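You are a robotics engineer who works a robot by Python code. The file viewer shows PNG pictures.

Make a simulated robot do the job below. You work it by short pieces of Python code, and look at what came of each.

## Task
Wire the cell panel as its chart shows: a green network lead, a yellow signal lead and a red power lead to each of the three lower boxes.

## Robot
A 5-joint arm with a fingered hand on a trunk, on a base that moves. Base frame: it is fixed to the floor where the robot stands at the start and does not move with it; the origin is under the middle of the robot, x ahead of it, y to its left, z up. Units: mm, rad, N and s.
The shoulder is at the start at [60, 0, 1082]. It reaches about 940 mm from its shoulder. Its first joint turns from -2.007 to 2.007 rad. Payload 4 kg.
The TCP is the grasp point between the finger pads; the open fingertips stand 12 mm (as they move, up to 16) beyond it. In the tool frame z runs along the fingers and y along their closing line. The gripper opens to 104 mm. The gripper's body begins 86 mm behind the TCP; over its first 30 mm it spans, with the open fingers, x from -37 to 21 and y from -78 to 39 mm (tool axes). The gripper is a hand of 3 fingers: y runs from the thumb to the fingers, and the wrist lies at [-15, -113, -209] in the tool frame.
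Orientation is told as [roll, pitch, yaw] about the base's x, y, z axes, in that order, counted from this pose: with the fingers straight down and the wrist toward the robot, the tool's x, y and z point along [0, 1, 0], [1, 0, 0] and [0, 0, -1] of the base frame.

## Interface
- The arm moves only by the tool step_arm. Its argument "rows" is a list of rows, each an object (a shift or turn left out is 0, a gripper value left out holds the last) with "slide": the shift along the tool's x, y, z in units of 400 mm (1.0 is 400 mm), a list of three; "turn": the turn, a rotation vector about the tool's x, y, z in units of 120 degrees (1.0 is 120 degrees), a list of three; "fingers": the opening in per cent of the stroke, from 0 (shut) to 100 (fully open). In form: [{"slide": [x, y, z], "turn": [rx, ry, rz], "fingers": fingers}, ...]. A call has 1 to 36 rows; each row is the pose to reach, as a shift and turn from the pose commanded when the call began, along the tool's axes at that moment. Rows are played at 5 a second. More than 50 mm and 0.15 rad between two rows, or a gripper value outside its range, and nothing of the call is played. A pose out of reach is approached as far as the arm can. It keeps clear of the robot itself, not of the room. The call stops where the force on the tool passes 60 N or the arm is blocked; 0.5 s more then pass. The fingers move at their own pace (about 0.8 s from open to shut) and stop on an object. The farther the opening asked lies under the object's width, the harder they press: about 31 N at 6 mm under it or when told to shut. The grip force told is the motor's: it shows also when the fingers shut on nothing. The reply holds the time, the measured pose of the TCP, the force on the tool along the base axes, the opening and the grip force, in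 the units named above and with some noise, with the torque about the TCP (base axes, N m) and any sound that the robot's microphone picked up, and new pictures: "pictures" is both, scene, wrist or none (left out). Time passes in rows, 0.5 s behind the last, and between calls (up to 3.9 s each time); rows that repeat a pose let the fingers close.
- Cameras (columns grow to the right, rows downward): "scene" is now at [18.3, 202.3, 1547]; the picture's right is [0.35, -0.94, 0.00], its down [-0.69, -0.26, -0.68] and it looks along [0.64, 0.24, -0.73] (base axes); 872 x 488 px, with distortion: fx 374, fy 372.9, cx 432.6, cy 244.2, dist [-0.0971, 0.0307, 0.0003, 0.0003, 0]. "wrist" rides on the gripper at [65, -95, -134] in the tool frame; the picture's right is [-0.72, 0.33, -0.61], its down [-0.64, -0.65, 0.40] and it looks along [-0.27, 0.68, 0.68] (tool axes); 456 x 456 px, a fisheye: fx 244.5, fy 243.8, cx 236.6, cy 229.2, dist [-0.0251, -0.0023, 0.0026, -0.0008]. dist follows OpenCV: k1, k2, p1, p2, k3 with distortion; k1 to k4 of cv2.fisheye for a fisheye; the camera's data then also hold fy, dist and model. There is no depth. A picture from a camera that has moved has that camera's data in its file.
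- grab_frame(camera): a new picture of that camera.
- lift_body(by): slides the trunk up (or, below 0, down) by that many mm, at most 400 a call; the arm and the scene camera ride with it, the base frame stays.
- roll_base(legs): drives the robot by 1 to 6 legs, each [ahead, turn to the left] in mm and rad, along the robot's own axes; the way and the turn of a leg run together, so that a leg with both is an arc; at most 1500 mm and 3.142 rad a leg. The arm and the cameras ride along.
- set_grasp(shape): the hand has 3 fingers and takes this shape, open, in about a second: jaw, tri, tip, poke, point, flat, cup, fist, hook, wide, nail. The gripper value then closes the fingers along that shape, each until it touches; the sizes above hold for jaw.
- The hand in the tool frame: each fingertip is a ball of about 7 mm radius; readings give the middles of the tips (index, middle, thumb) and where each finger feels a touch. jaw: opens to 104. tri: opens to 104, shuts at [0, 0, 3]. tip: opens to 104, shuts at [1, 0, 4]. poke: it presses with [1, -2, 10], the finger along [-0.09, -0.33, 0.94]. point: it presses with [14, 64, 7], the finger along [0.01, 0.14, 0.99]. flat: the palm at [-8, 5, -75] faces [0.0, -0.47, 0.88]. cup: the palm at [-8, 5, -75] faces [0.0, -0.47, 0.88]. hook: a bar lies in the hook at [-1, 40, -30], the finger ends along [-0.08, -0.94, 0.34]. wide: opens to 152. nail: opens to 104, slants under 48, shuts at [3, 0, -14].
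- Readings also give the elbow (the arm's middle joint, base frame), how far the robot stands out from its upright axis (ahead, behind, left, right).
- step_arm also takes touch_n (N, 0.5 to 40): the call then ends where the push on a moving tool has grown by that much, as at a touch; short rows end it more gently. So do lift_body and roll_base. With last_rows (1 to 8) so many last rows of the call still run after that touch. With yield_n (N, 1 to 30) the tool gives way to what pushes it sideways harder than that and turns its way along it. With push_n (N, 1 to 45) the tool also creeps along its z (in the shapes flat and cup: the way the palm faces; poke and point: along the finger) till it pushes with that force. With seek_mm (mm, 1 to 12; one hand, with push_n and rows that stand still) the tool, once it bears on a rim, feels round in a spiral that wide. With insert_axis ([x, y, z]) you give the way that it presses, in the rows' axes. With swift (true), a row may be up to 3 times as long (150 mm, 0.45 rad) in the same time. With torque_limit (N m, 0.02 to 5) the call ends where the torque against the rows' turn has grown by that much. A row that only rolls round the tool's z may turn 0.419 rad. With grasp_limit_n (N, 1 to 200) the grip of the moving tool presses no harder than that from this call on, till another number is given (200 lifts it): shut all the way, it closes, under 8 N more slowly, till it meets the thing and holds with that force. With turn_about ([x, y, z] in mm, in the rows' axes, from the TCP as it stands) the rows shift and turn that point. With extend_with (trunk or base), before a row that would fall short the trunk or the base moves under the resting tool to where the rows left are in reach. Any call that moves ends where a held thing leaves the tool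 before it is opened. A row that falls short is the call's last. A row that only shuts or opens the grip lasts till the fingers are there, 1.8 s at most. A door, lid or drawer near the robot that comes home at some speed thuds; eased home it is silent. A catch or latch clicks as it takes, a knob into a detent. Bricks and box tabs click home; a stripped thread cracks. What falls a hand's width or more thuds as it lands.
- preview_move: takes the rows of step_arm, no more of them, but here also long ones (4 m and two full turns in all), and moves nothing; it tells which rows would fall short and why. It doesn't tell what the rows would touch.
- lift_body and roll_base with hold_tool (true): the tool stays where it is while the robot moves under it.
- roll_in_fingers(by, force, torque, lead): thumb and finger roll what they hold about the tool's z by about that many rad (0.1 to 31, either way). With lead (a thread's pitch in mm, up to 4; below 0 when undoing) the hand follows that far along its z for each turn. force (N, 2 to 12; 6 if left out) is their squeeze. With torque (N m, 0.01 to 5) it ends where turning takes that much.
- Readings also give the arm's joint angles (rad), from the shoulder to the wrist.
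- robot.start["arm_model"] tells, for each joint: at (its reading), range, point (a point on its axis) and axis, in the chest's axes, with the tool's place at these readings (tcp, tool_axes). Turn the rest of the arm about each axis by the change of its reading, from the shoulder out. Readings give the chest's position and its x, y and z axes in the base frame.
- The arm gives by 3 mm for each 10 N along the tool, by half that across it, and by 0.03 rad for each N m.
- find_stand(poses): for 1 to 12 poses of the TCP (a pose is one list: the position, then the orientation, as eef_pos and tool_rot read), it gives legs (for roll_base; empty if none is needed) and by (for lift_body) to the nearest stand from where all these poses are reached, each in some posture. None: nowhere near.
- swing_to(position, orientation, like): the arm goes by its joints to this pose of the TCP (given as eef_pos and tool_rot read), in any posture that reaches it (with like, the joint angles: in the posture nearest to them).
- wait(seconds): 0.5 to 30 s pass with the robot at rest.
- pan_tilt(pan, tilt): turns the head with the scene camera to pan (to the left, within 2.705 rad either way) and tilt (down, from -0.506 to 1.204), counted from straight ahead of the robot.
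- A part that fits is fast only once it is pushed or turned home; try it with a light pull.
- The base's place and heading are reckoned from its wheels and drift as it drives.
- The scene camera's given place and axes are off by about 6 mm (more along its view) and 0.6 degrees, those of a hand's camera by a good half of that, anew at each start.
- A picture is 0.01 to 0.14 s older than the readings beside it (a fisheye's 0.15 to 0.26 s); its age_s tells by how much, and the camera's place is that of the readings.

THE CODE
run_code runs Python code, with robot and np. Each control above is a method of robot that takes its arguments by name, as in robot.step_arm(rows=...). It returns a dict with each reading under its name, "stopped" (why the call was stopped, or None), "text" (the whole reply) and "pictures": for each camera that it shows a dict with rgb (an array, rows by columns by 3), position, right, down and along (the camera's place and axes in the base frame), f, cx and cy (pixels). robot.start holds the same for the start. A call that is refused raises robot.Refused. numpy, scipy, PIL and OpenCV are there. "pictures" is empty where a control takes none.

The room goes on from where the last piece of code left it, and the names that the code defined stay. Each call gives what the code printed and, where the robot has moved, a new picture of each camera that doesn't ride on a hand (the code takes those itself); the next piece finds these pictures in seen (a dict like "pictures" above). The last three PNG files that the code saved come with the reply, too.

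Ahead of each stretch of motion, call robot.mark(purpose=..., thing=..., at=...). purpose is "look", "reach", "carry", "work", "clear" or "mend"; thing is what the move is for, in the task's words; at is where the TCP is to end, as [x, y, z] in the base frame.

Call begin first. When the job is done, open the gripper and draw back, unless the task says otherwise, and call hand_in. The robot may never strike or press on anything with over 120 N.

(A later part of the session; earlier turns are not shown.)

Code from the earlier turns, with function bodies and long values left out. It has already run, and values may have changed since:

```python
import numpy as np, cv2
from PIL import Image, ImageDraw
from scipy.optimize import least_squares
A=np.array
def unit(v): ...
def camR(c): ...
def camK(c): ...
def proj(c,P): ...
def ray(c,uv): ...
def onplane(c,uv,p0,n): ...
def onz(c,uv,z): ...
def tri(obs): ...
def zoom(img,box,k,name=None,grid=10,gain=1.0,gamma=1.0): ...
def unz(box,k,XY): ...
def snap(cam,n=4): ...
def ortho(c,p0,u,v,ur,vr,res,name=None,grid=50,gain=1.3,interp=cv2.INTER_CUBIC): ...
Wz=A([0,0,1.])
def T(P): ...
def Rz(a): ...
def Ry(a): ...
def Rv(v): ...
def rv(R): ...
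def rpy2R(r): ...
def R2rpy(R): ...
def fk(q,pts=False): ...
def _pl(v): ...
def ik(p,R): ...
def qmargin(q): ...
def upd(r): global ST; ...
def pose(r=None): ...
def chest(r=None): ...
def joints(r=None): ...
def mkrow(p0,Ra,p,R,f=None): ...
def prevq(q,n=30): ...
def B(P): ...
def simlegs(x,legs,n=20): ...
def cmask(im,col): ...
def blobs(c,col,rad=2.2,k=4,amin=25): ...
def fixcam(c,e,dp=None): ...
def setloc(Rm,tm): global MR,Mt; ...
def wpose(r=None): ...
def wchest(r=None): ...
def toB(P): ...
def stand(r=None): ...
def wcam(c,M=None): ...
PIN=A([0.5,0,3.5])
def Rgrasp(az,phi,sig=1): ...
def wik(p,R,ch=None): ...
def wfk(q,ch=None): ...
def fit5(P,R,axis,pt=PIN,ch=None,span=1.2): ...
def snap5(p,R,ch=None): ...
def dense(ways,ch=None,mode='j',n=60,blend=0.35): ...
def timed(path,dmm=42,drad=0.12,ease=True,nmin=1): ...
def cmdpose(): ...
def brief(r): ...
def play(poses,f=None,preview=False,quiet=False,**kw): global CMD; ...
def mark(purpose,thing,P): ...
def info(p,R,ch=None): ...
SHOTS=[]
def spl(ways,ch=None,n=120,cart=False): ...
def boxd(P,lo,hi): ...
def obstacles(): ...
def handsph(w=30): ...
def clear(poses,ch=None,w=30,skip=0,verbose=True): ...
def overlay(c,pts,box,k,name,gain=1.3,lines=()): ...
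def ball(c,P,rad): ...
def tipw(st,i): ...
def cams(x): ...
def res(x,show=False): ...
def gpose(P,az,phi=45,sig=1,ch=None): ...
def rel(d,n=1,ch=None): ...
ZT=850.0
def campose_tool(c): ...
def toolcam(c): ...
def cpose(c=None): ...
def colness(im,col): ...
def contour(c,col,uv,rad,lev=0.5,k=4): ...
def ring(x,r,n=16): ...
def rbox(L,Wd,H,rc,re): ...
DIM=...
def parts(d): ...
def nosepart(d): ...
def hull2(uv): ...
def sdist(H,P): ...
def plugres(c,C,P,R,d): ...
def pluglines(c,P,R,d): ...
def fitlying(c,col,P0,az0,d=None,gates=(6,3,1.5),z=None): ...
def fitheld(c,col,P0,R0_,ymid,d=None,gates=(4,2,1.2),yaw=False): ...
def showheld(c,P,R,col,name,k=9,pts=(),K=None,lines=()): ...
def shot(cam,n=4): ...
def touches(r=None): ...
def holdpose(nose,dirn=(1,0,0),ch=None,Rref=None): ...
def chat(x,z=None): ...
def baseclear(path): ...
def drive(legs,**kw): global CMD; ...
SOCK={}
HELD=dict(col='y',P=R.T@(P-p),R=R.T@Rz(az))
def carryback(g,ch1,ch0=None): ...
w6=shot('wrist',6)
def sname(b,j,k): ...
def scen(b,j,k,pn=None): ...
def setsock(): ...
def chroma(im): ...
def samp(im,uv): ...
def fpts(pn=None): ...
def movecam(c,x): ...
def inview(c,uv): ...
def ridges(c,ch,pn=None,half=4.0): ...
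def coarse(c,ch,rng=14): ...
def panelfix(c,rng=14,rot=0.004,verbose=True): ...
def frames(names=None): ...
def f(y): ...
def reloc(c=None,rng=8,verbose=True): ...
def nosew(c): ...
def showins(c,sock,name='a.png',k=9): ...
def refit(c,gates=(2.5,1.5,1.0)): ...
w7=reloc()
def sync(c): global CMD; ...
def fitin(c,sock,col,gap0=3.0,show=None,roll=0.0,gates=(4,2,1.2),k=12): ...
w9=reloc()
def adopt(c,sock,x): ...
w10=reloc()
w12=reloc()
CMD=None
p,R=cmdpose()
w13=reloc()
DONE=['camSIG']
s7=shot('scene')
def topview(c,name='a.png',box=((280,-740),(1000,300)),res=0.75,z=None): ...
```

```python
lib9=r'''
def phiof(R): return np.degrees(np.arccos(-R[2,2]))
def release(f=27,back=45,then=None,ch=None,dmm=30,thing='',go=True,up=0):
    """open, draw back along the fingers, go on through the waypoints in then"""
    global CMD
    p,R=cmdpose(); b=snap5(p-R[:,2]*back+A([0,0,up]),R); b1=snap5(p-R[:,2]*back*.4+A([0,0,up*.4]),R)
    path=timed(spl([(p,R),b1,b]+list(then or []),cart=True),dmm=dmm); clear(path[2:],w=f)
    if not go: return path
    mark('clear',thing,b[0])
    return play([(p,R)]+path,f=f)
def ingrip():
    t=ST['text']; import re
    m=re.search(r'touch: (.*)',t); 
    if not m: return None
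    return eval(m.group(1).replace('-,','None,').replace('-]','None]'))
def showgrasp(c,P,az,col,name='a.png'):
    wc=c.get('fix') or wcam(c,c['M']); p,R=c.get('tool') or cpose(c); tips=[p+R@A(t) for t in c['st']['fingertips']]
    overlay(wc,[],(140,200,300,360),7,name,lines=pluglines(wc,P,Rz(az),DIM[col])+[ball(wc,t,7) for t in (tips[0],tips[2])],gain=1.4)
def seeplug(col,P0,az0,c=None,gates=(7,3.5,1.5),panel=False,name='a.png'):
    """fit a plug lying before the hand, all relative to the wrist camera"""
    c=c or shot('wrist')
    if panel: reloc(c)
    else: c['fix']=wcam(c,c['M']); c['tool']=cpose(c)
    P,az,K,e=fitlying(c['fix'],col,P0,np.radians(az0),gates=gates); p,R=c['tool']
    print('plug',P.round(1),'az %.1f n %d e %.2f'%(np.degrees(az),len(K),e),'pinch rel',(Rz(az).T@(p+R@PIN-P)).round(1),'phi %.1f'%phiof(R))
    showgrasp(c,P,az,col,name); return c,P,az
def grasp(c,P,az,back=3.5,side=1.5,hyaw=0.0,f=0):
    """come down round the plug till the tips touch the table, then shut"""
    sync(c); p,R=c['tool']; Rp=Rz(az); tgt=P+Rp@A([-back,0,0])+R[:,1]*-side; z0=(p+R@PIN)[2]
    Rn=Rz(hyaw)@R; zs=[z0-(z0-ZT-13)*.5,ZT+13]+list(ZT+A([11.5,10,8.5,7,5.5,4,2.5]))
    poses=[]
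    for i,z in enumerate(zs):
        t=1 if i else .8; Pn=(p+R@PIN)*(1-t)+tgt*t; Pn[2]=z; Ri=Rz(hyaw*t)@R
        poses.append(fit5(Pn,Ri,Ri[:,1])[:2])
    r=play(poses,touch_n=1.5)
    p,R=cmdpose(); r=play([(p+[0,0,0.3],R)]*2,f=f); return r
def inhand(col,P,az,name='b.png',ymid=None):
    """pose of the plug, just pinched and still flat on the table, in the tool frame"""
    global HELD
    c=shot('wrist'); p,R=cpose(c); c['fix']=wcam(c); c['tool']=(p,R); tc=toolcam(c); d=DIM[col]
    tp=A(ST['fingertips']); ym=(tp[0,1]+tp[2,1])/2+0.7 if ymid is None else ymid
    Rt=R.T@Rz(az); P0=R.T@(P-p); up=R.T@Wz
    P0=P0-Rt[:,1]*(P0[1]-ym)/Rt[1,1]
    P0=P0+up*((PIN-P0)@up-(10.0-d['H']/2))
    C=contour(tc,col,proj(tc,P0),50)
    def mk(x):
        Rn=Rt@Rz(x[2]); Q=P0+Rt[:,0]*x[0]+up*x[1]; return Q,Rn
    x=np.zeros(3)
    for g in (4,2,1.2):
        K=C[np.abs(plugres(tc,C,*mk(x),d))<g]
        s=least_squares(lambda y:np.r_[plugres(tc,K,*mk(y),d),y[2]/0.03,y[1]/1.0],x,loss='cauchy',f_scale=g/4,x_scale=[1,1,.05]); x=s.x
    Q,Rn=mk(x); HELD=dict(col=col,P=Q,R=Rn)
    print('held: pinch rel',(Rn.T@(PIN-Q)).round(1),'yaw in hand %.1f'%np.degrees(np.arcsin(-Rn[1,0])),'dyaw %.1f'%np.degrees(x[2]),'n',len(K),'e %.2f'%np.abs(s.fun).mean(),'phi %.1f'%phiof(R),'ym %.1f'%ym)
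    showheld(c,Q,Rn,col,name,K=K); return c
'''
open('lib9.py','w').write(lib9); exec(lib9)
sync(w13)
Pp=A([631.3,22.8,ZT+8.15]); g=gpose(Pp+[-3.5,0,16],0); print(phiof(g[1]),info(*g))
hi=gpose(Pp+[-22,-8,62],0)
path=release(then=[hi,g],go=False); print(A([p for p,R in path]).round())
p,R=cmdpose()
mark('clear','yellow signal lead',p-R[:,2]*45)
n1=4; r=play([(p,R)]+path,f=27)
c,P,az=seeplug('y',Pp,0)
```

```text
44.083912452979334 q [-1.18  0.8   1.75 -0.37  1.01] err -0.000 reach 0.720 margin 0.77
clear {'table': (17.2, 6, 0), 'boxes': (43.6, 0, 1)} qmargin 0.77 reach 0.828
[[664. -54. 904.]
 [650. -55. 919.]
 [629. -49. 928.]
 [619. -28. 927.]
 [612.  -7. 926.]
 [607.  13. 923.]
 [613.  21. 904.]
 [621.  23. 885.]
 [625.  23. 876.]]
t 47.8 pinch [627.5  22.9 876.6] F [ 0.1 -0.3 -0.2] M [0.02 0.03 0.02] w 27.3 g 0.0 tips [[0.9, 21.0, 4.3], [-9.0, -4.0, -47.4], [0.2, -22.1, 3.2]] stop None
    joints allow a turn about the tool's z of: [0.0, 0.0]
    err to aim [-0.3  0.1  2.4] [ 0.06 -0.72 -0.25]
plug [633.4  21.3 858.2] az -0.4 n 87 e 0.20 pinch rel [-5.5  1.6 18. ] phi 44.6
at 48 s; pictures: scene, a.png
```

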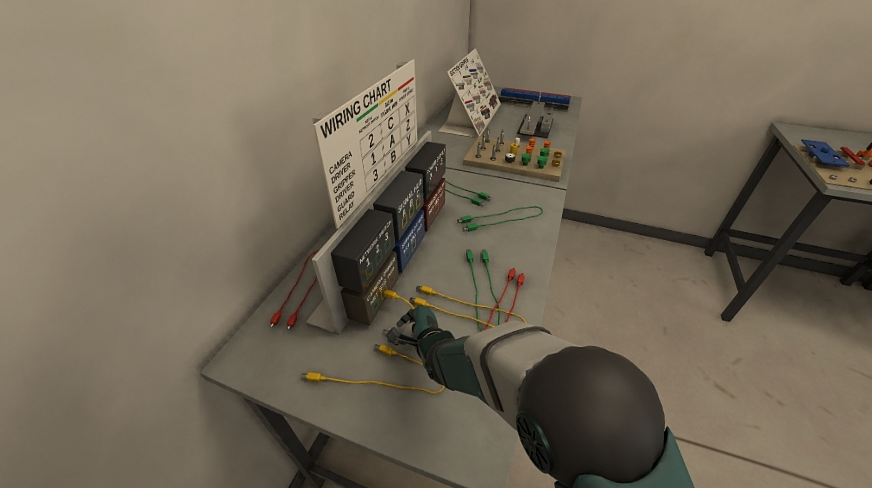

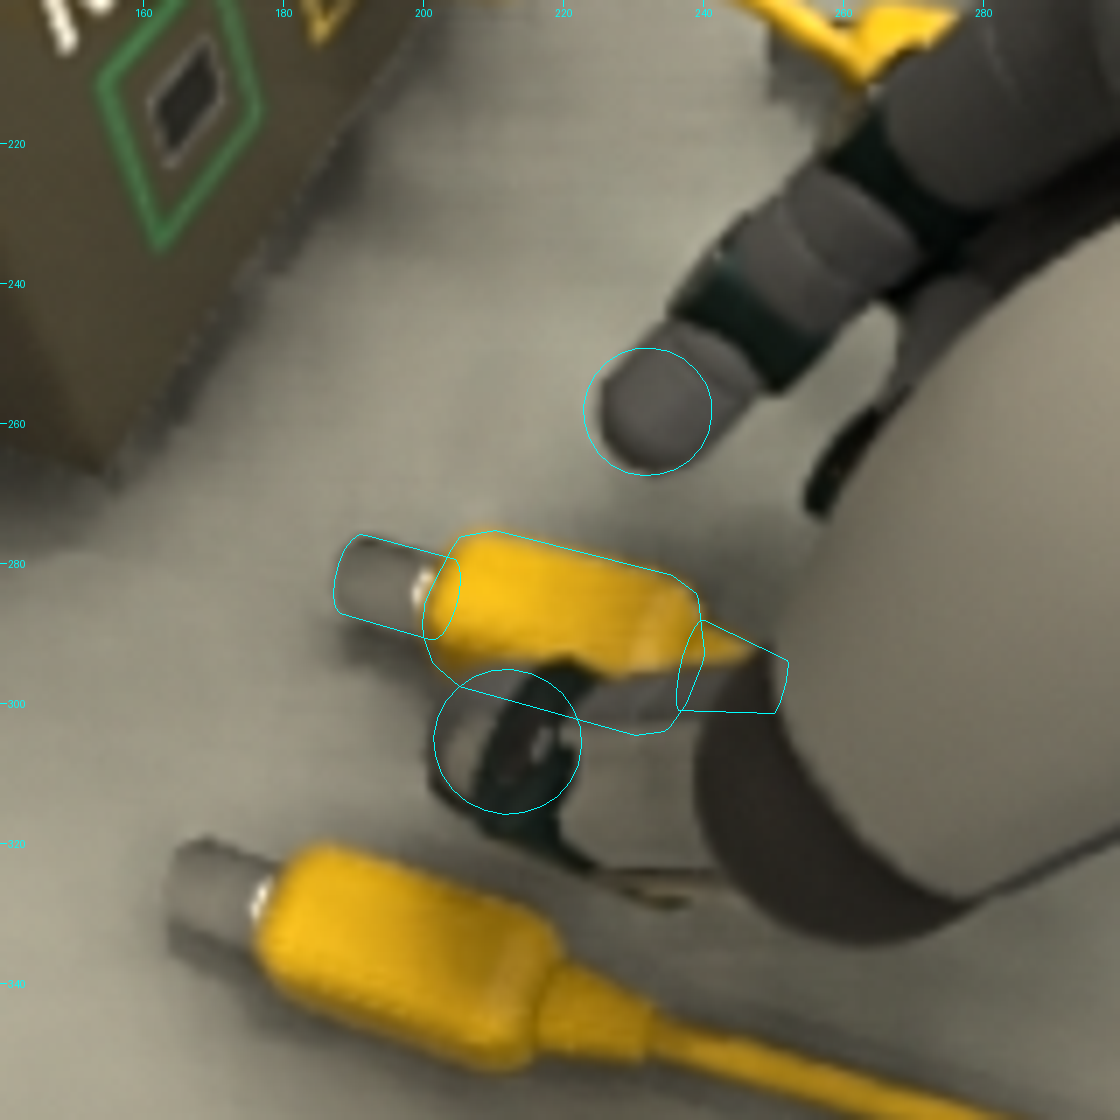

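```python
mark('reach','yellow signal lead',P)
r=grasp(c,P,az)
c2=inhand('y',P,az)
x0=stand(); print(x0)
for legs in ([[200,0]],[[250,0]],[[300,0]],[[250,0.25]],[[300,0.3]],[[300,0.44]]):
    pa=simlegs(x0,legs); ch=chat(pa[-1]); g=holdpose(SOCK['gripSIG'],Rz(np.radians(-1.5))[:,0],ch=ch)
    print(legs,pa[-1],None if g is None else (np.degrees(g[2]).round(1),info(*g[:2],ch)),baseclear(pa))
```

```text
t 49.6 pinch [629.3  21.6 859.8] F [-0.6 -0.   1.3] M [ 0.03 -0.02  0.01] w 27.5 g 0.0 tips [[0.9, 21.0, 4.3], [-9.0, -4.0, -47.4], [0.5, -22.0, 3.0]] stop stopped in row 6: the force on the tool changed by as much as was asked; the commanded pose now lies on the row's line, as far along as the tool got
    touch: [-, -, [-4.4, -23.7, 11.4]]
    joints allow a turn about the tool's z of: [0.0, 0.0]
    stopped in row 6: the force on the tool changed by as much as was asked; the commanded pose now lies on the row's line, as far along as the tool got
    err to aim [-0.5 -1.2  7.3] [-0.02 -0.01 -0.04]
t 51.3 pinch [628.4  22.1 859.4] F [ 0.1 -0.6 -0.5] M [-0.01  0.01  0.02] w 10.9 g 14.1 tips [[0.6, 12.2, 3.7], [-8.7, -2.7, -54.2], [-0.3, -13.1, 2.9]] stop None
    touch: [[0.9, 7.7, 4.2], -, [0.7, -8.5, 2.6]]
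    joints allow a turn about the tool's z of: [0.0, 0.0]
    err to aim [-1.   0.5 -0.7] [-0.06  0.    0.  ]
held: pinch rel [-3.7  0.4  1.4] yaw in hand 2.1 dyaw 2.2 n 108 e 0.29 phi 44.6 ym 0.2
[153.527 557.696  -2.009]
[[200, 0]] [ 68.631 376.608  -2.009] (np.float64(10.2), 'q [-1.23  1.14  0.92  0.25  1.18] err -0.000 reach 0.939 margin 0.73') {'legL': 40, 'legR': 799, 'legLb': 515, 'barL': 63, 'barR': 806, 'wall': 535, 'edge': 282}
[[250, 0]] [ 47.407 331.336  -2.009] (np.float64(14.8), 'q [-1.28  1.1   0.97  0.28  1.27] err 0.000 reach 0.929 margin 0.67') {'legL': 40, 'legR': 762, 'legLb': 515, 'barL': 62, 'barR': 769, 'wall': 535, 'edge': 282}
[[300, 0]] [ 26.183 286.064  -2.009] (np.float64(19.0), 'q [-1.34  1.08  1.01  0.32  1.35] err 0.000 reach 0.921 margin 0.61') {'legL': 40, 'legR': 725, 'legLb': 515, 'barL': 62, 'barR': 733, 'wall': 535, 'edge': 282}
[[250, 0.25]] [ 76.657 320.489  -1.759] (np.float64(13.1), 'q [-1.01  0.96  1.27  0.11  1.23] err 0.000 reach 0.863 margin 0.94') {'legL': 10, 'legR': 743, 'legLb': 515, 'barL': 34, 'barR': 750, 'wall': 535, 'edge': 256}
[[300, 0.3]] [ 68.524 271.159  -1.709] (np.float64(17.1), 'q [-1.02  0.89  1.39  0.11  1.31] err 0.000 reach 0.832 margin 0.94') {'legL': 5, 'legR': 698, 'legLb': 515, 'barL': 30, 'barR': 705, 'wall': 535, 'edge': 256}
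[[300, 0.44]] [ 89.052 267.172  -1.569] (np.float64(15.6), 'q [-0.85  0.82  1.53  0.02  1.28] err -0.000 reach 0.793 margin 1.04') {'legL': -16, 'legR': 688, 'legLb': 506, 'barL': 9, 'barR': 695, 'wall': 535, 'edge': 237}
at 51 s; pictures: scene, b.png
```

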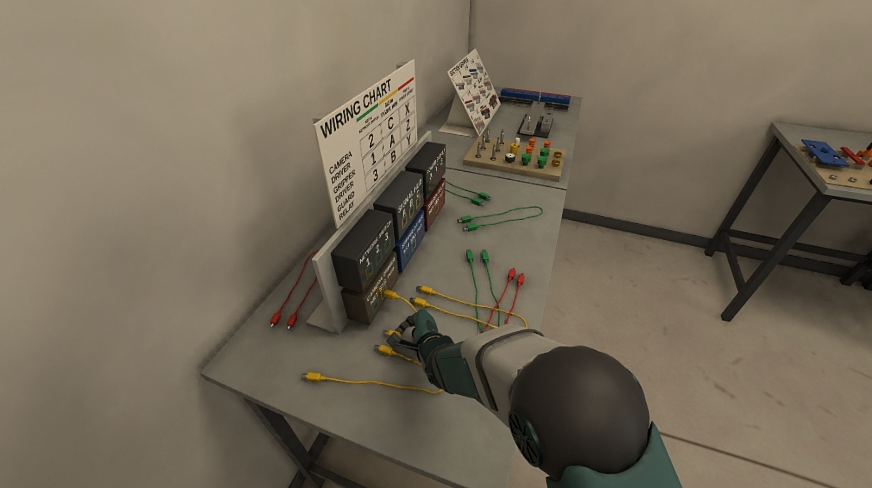

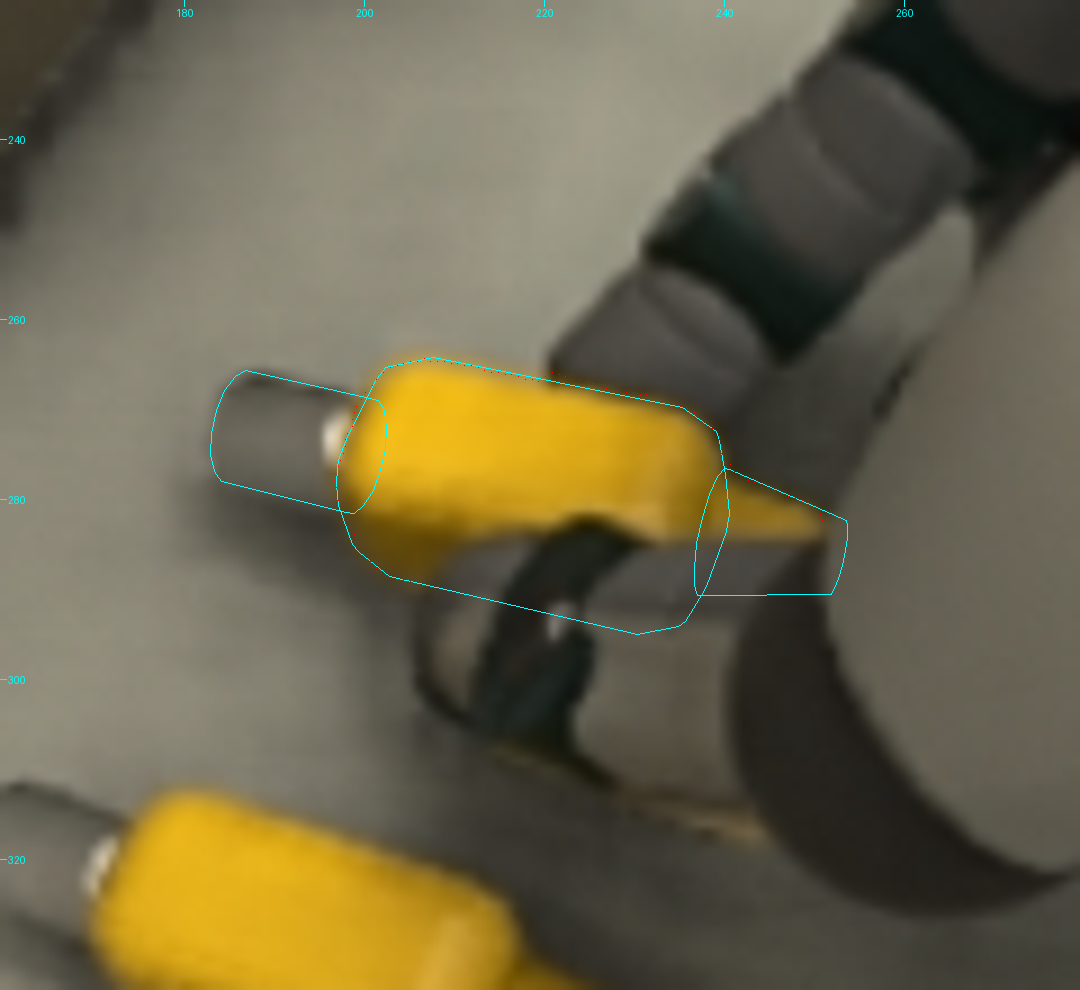

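```python
lib10=r'''
NAME={'y':'yellow signal lead','g':'green network lead','r':'red power lead'}
def bodypose(C,yaw,ch=None,Rref=None):
    """tool pose with the plug body's centre at C and its axis yawed by yaw degrees"""
    ex=Rz(np.radians(yaw))[:,0]; d=DIM[HELD['col']]
    return holdpose(A(C)+ex*(d['L']/2+d['nl']),ex,ch=ch,Rref=Rref)
def sig(): return 1 if HELD['R'][0,0]>0 else -1
def standoff(sock,via=(),gap=8,dmm=25,go=True,lead=(-32,0,4),Rref=None):
    ex=Rz(np.radians(-1.5*sig()))[:,0]
    g=holdpose(SOCK[sock]+[-gap,0,0],ex,Rref=Rref); mid=holdpose(SOCK[sock]+A(lead),ex,Rref=Rref)
    path=timed(spl([cmdpose()]+list(via)+[mid[:2],g[:2]],cart=True),dmm=dmm); b,qm,rm=clear(path,w=17); print('roll %.1f'%np.degrees(g[2]))
    if not go: return path
    assert qm>0.02 and rm<0.99 and min(v[0] for k,v in b.items() if k!='table')>5 and b['table'][0]>-1
    play(path); c=reloc(); showins(c,sock); return c
def Fw(r=None):
    r=r or ST; return MR@A(r.get('mean force') or r['force'],float)
def insert(c,sock,off=(0,0),tn=17,extra=9.5,y1=-6,Rref=None):
    sync(c); d=DIM[HELD['col']]; S=SOCK[sock]; s=sig(); n0=nosew(c)[0][0]-S[0]; r_=d['L']/2+d['nl']
    ds=[min(n0+3,-4),-2,0.5,3,5.5]+list(np.arange(7.5,d['nl']+extra+.1,1.7)); poses=[]
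    for x in ds:
        t=np.clip((x-5)/(d['nl']+3-5),0,1); yaw=s*(-1.5+(y1+1.5)*t)
        poses.append(bodypose(S+[x-r_,s*(0.7+0.8*t)+off[0],off[1]],yaw,Rref=Rref)[:2])
    b,qm,rm=clear(poses[:8],w=17,skip=2); assert qm>0.01 and rm<0.995
    mark('work',NAME[HELD['col']],poses[-4][0]); r=play(poses,touch_n=tn)
    return 'snap' in r['text'] or 'click' in r['text']
def pull(extra=5.0):
    global CMD
    F=-Fw()[0]; L=max(F,0)/1.85+extra; p,R=cmdpose(); n=int(np.ceil(L/2.2))
    poses=[snap5(p+[-L*t,0,0],R) for t in np.linspace(0,1,n+1)[1:]]
    r=play(poses+poses[-1:],touch_n=float(max(F,0)+6.5)); print('pull',Fw().round(1)); return r
def gapof(c,sock,col,name='a.png',k=11):
    """depth check by the body's bright outline"""
    d=DIM[col]; cf=c['fix']; S=SOCK[sock]
    def mk(x):
        R=Rz(x[1]); return S-R[:,0]*(x[0]+d['L']/2),R
    x=A([1.,0]); uv=proj(cf,mk(x)[0]); C=contour(cf,col,uv,45,lev=0.75)
    for g in (4,2,1.2):
        K=C[np.abs(plugres(cf,C,*mk(x),d)+.5)<g]
        if len(K)<10: break
        s=least_squares(lambda y:np.r_[plugres(cf,K,*mk(y),d)+.5,y[1]/0.1],x,loss='cauchy',f_scale=g/4,x_scale=[1,.05]); x=s.x
    print(sock,'gap %.2f yaw %.1f n %d'%(x[0],np.degrees(x[1]),len(K)))
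    box=(uv[0]-45,uv[1]-30,uv[0]+45,uv[1]+30); I=overlay(cf,[S],box,k,None,lines=frames([sock])+pluglines(cf,*mk(x),d),gain=1.6)
    J=zoom(cf,box,k,None,0,gain=1.8); O=Image.new('RGB',(I.width,I.height*2)); O.paste(I,(0,0)); O.paste(J,(0,I.height)); O.save(name); return x
def lift(d,dmm=25,then=()):
    p,R=cmdpose(); a=snap5(p+A([d[0]*.15,d[1]*.1,min(d[2],60)*.5]),R); b=snap5(p+A(d,float),R)
    path=timed(spl([(p,R),a,b]+list(then),cart=True),dmm=dmm); clear(path,w=17); return play(path)
'''
open('lib10.py','w').write(lib10); exec(lib10)
gapof(w13,'camSIG','y'); gapof(w12,'camSIG','y'); gapof(w10,'camSIG','y'); gapof(w9,'camSIG','y','c.png')
mark('carry',NAME['y'],SOCK['gripSIG']-[35,0,0])
lift([-5,-25,65])
drive([[170,0]])
c=reloc(rng=12); showheld(c,HELD['P'],HELD['R'],'y','b.png'); sync(c)
c=standoff('gripSIG')
```

```text
camSIG gap 0.62 yaw -4.0 n 107
camSIG gap 0.21 yaw -1.9 n 107
camSIG gap -0.10 yaw 2.6 n 96
camSIG gap 3.95 yaw 4.0 n 101
clear {'table': (11.0, 0, 0), 'boxes': (50.5, 0, 0)} qmargin 0.77 reach 0.740
t 52.7 pinch [622.5  -4.1 928. ] F [0.4 0.1 0. ] M [-0.01 -0.01  0.01] w 10.8 g 13.9 tips [[0.6, 12.2, 3.7], [-8.9, -2.8, -58.8], [1.1, -13.2, 3.4]] stop None
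    touch: [[1.5, 8.3, 4.2], -, [0.8, -8.1, 3.0]]
    joints allow a turn about the tool's z of: [0.0, 0.0]
    err to aim [-1.9 -0.6  2.9] [-0.05 -0.26 -0.21]
t 54.5 pinch [ 547.5 -159.4  928. ] F [-0.1  0.6 -0.8] M [ 0.03 -0.02  0.  ] w 10.8 g 13.5 tips [[0.6, 12.2, 3.7], [-8.9, -2.8, -58.8], [1.1, -13.2, 3.4]] stop None
    touch: [[1.0, 8.1, 3.3], -, [1.0, -8.0, 3.1]]
stand [ 81.42  401.937  -2.014] wanted [ 81.292 403.703  -2.009]
panel n 279 med px 0.04 shift [0.1 1.1 0.2] rot [-0.17  0.28  0.06] sd [0.2  0.22 0.25]
clear {'table': (36.4, 7, 0), 'boxes': (25.9, 7, 1)} qmargin 0.76 reach 0.936
roll 6.7
t 56.7 pinch [ 652.5 -234.7  896.3] F [-0.1 -0.5  0.1] M [ 0.03 -0.    0.03] w 10.8 g 14.1 tips [[0.6, 12.2, 3.7], [-8.9, -0.6, -59.1], [2.1, -12.4, 2.8]] stop None
    touch: [[0.7, 8.0, 3.7], -, [1.8, -8.2, 2.9]]
    joints allow a turn about the tool's z of: [0.0, 0.0]
    err to aim [-0.3  0.8  1. ] [ 0.02 -0.24 -0.14]
panel n 234 med px 0.06 shift [ 0.8 -0.9 -0.7] rot [ 0.02  0.43 -0.06] sd [0.09 0.07 0.06]
nose - socket [-7.38  0.35 -0.98] axis [ 1.    -0.028 -0.003] roll 6.8
at 57 s; pictures: scene, c.png, b.png, a.png
```

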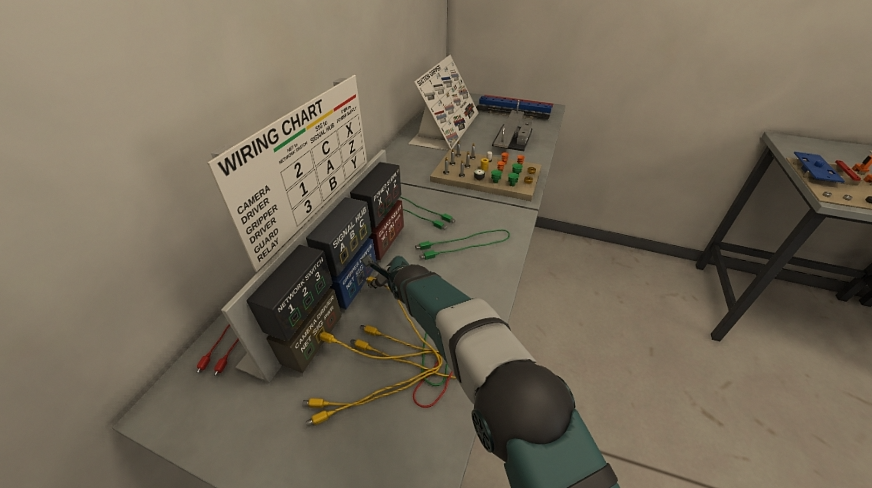

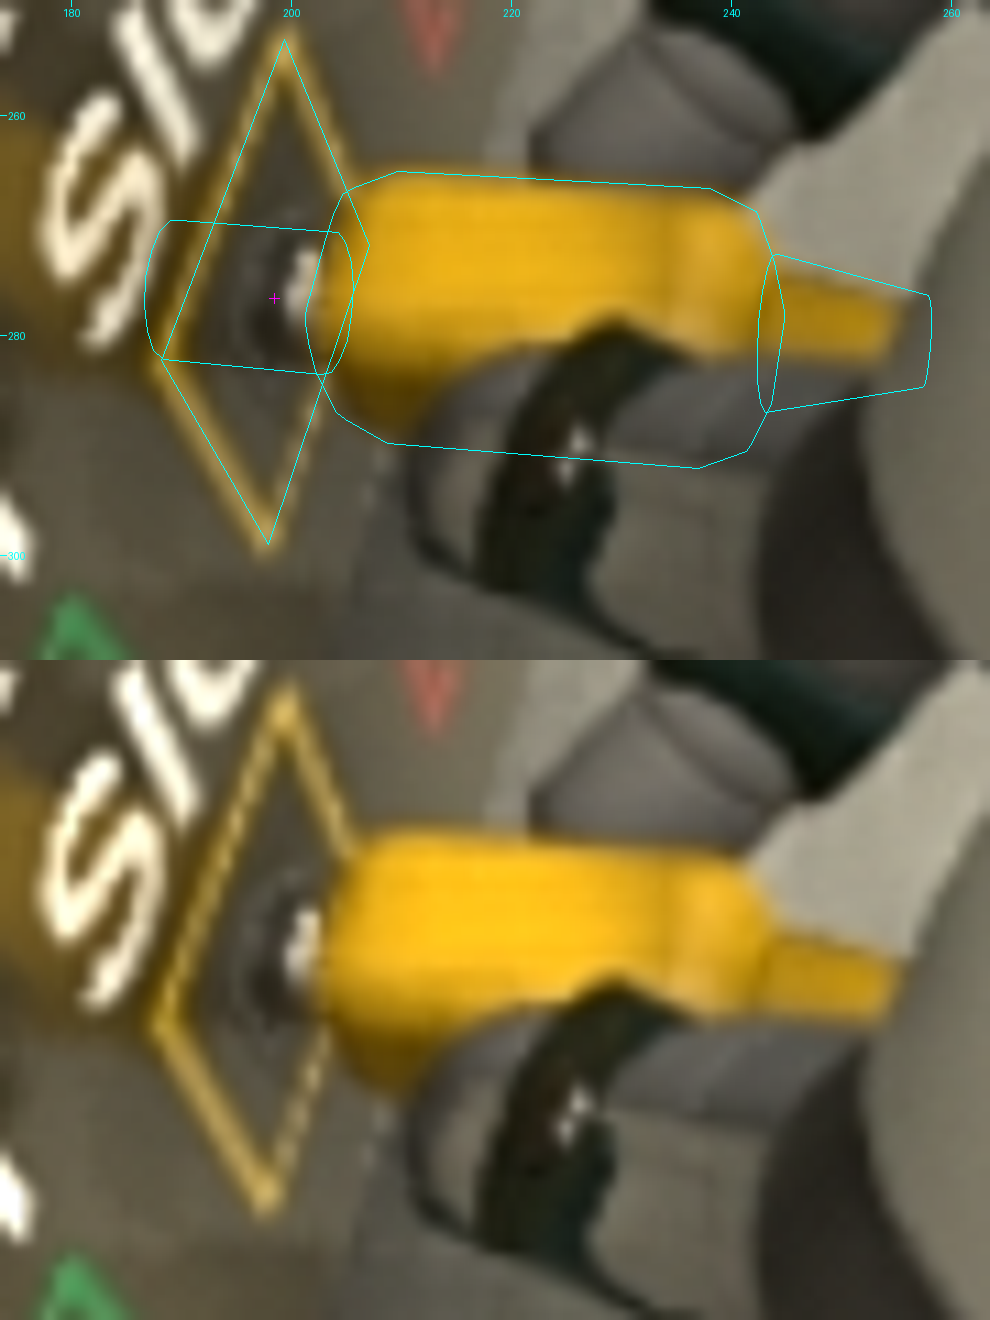

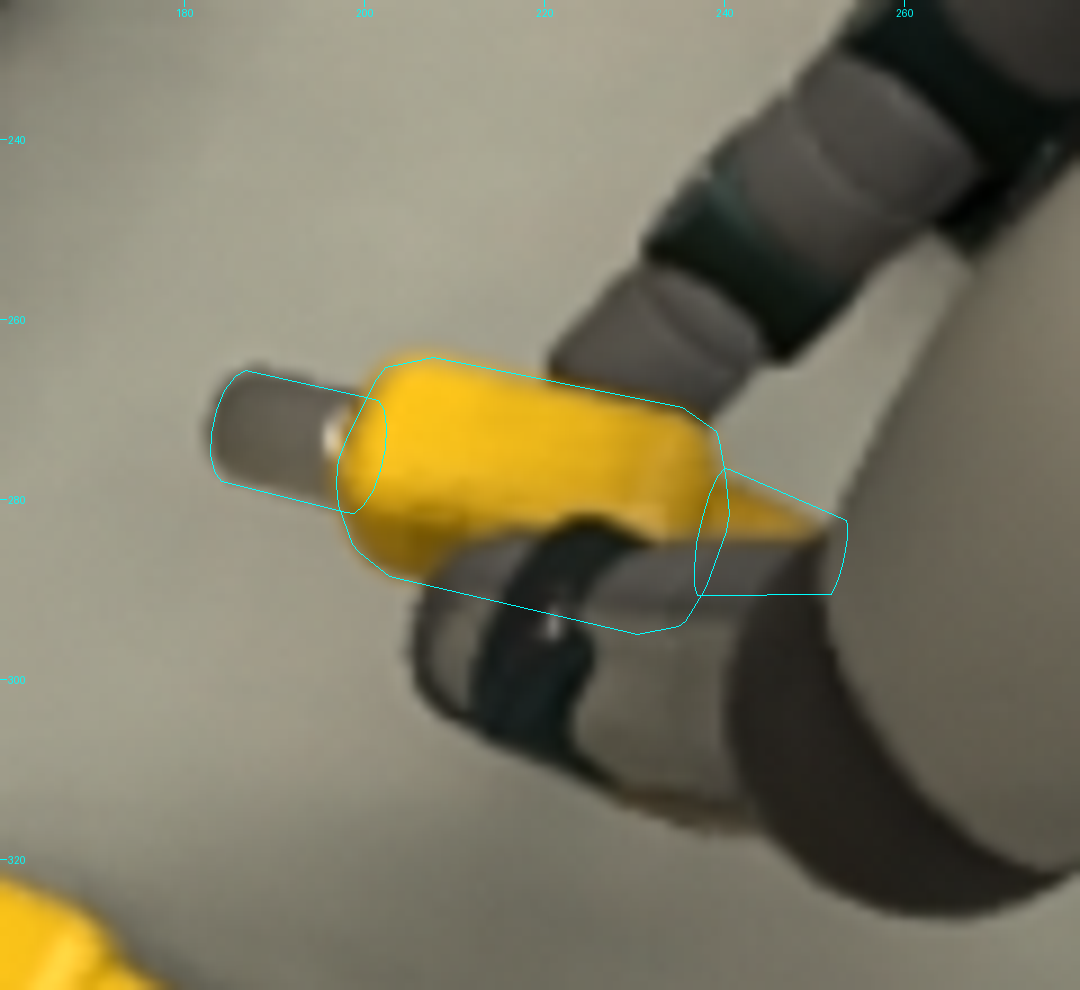

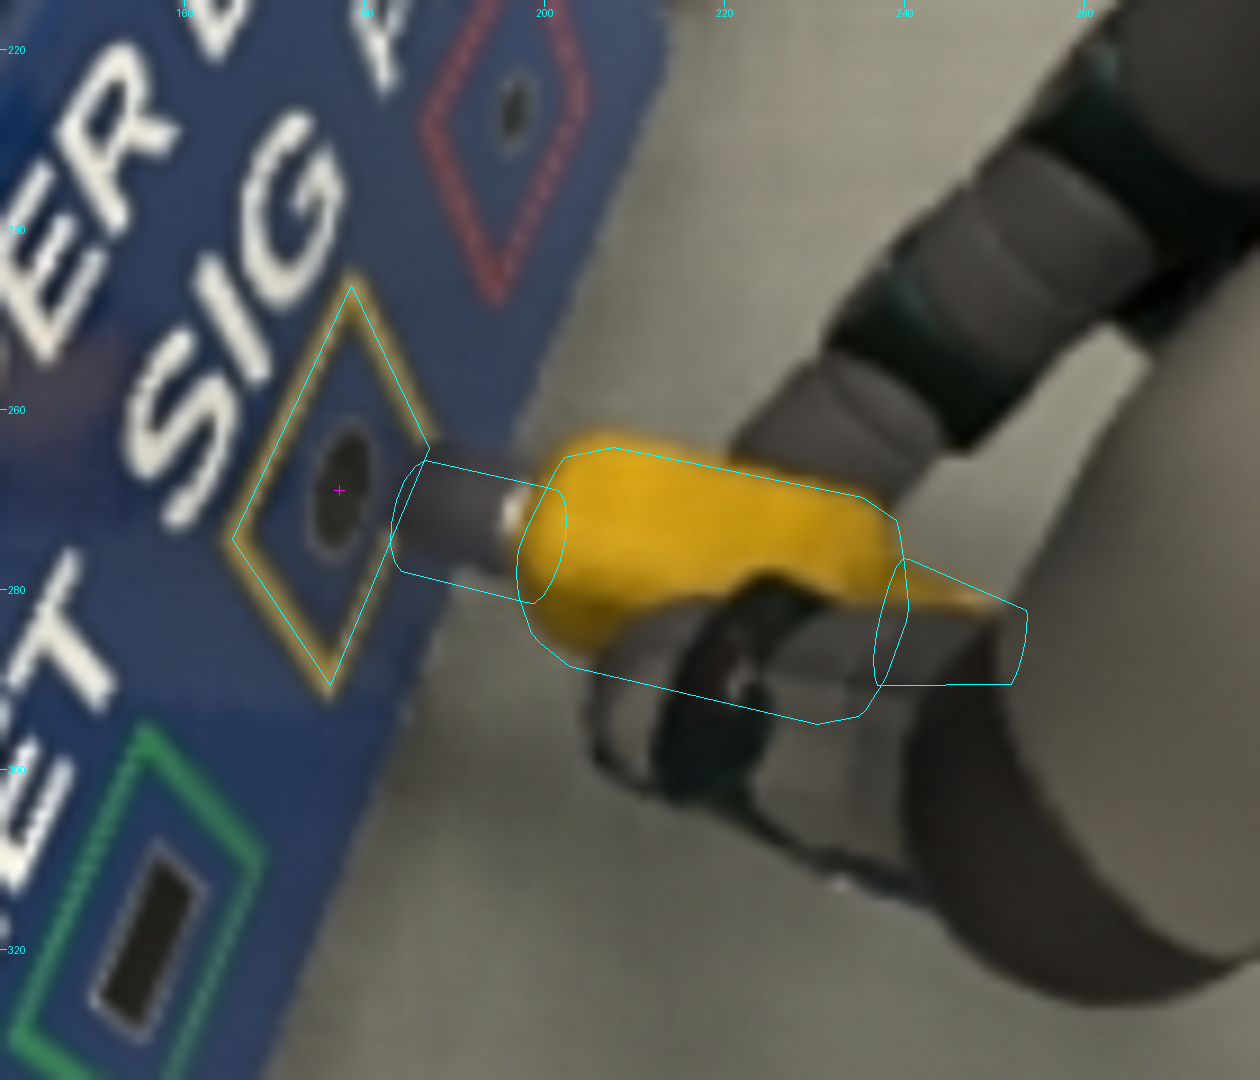

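```python
lib11=r'''
def rehold(c,sock=None,name='a.png',lev=0.6):
    global HELD
    col=HELD['col']; d=DIM[col]; tc=toolcam(c); tp=A(c['st']['fingertips']); ym=(tp[0,1]+tp[2,1])/2+0.7
    Rt=HELD['R']; P0=HELD['P'].copy(); P0[1]=ym; up=unit(np.cross(Rt[:,0],[0,1,0])); up*=np.sign(up@Rt[:,2]); sd=np.cross(up,Rt[:,0])
    C=contour(tc,col,proj(tc,P0),50,lev=lev); o=(lev-.5)*2
    def mk(x): return P0+Rt[:,0]*x[0]+up*x[1],Rv(up*x[2]+sd*x[3])@Rt
    x=np.zeros(4)
    for g in (4,2.2,1.2):
        K=C[np.abs(plugres(tc,C,*mk(x),d)+o)<g]
        s=least_squares(lambda y:np.r_[plugres(tc,K,*mk(y),d)+o,y[2]/0.05,y[3]/0.012,y[1]/1.5],x,loss='cauchy',f_scale=g/4,x_scale=[1,1,.05,.05]); x=s.x
    Q,Rn=mk(x); HELD=dict(col=col,P=Q,R=Rn)
    print('rehold along %.1f up %.1f yaw %.1f pitch %.1f n %d e %.2f'%(x[0],x[1],np.degrees(x[2]),np.degrees(x[3]),len(K),np.abs(s.fun).mean()))
    if sock: showins(c,sock,name)
    else: showheld(c,Q,Rn,col,name,K=K)
def seat(c,sock,**kw):
    ok=insert(c,sock,**kw)
    if ok: pull()
    c=reloc(); gapof(c,sock,HELD['col'],'b.png'); return ok,c
'''
open('lib11.py','w').write(lib11); exec(lib11)
c=reloc(); rehold(c,'gripSIG')
```

```text
panel n 233 med px 0.06 shift [ 1.1 -0.1  0.3] rot [0.02 0.43 0.  ] sd [0.09 0.07 0.06]
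rehold along 0.0 up 1.3 yaw -3.3 pitch 0.0 n 100 e 0.40
nose - socket [-7.44 -1.66  0.05] axis [ 0.996 -0.084 -0.011] roll 6.8
at 57 s; pictures: a.png
```

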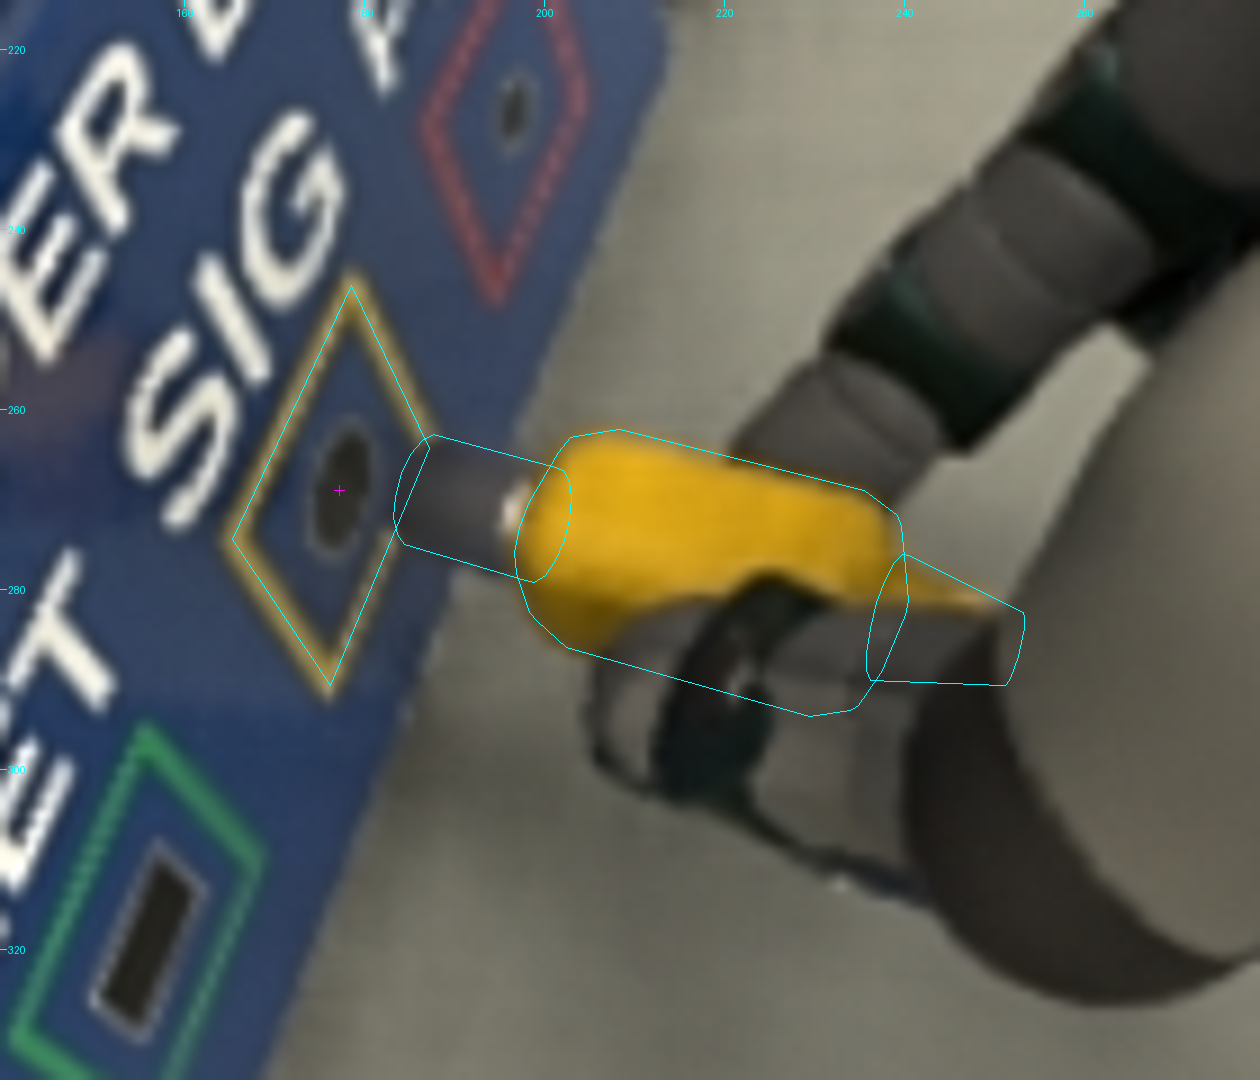

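```python
lib12=r'''
def ballyaw(st=None):
    tp=A((st or ST)['fingertips']); ax=HELD['R'][:,0].copy(); ax[1]=0
    return np.degrees(np.arctan2((tp[0]-tp[2])@unit(ax),tp[0,1]-tp[2,1]))
def seat(c,sock,**kw):
    kw.setdefault('y1',float(np.clip(-(7.5-ballyaw()),-8.5,-2))); print('y1',kw['y1'])
    ok=insert(c,sock,**kw)
    if ok: pull()
    c=reloc(); gapof(c,sock,HELD['col'],'b.png'); return ok,c
'''
open('lib12.py','w').write(lib12); exec(lib12)
ok,c=seat(c,'gripSIG')
```

```text
y1 -8.5
clear {'table': (39.5, 7, 8), 'boxes': (18.2, 7, 3)} qmargin 0.75 reach 0.958
t 59.7 pinch [ 673.6 -236.3  895.1] F [-14.6   1.5   0.9] M [-0.03  0.09  0.  ] w 10.3 g 31.1 tips [[0.6, 12.2, 3.7], [-9.3, -2.3, -59.0], [-2.4, -12.0, 2.1]] stop None
    touch: [[-0.3, 8.1, 2.8], -, [-1.3, -6.8, 1.6]]
    joints allow a turn about the tool's z of: [0.0, 0.0]
    heard: snap
    err to aim [-8.3 -2.3  1. ] [-0.29 -0.06 -0.24]
t 61.3 pinch [ 671.4 -235.   895.4] F [ 5.7 -0.8 -1.3] M [-0.05 -0.01  0.07] w 10.2 g 30.7 tips [[0.6, 12.2, 3.7], [-9.3, -2.3, -59.0], [2.1, -11.9, 2.9]] stop None
    touch: [[0.0, 8.6, 4.2], -, [1.7, -7.3, 2.3]]
    joints allow a turn about the tool's z of: [0.0, 0.0]
    err to aim [10.7  1.3  0.3] [ 0.19 -0.38  0.2 ]
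pull [ 5.7 -0.8 -1.3]
panel n 190 med px 0.07 shift [ 0.7 -0.3  0. ] rot [-0.54  0.2   0.26] sd [0.09 0.06 0.05]
gripSIG gap 0.74 yaw -4.9 n 106
at 61 s; pictures: scene, b.png
```

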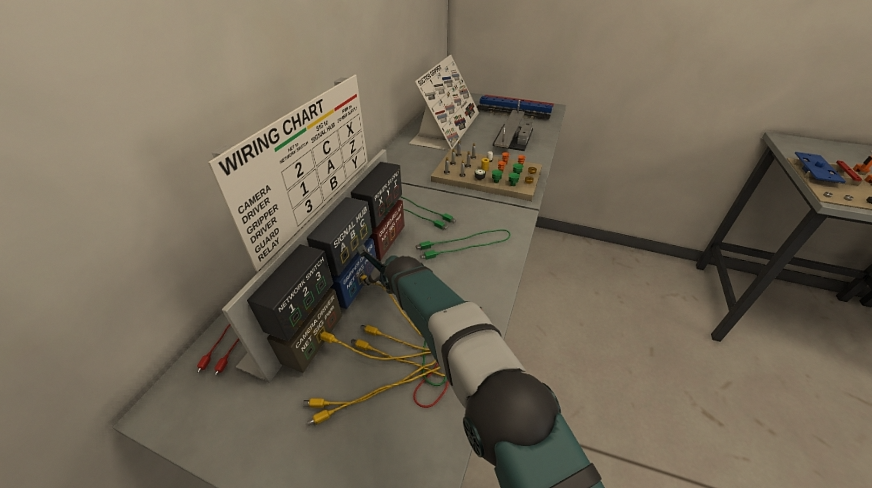

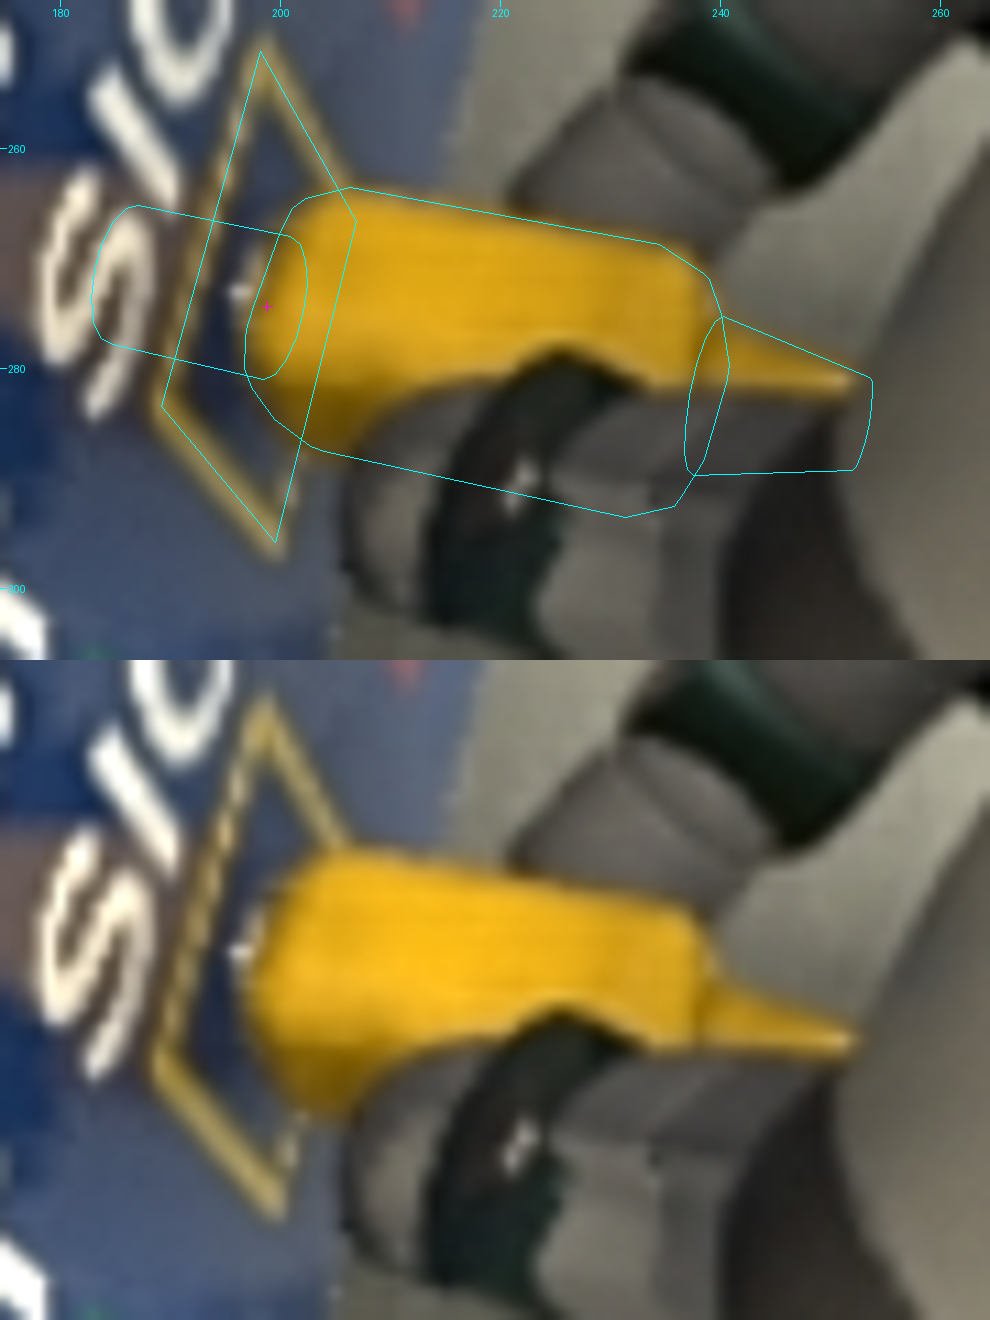

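```python
DONE.append('gripSIG')
cA=SHOTS[-4]
for i in range(-5,0): print(i,SHOTS[i]['model'],SHOTS[i]['st']['clock'])
s8=shot('scene'); topview(s8,'a.png',((250,-350),(800,300)),0.5)
zoom(c,(0,0,456,456),3,'b.png',50,gain=1.3)
topview(SHOTS[-5],'c.png',((150,-350),(720,350)),0.4,z=ZT+5)
```

```text
-5 fisheye 51.3
-4 fisheye 54.5
-3 fisheye 56.7
-2 fisheye 56.7
-1 fisheye 61.3
at 61 s; pictures: a.png, b.png, c.png
```

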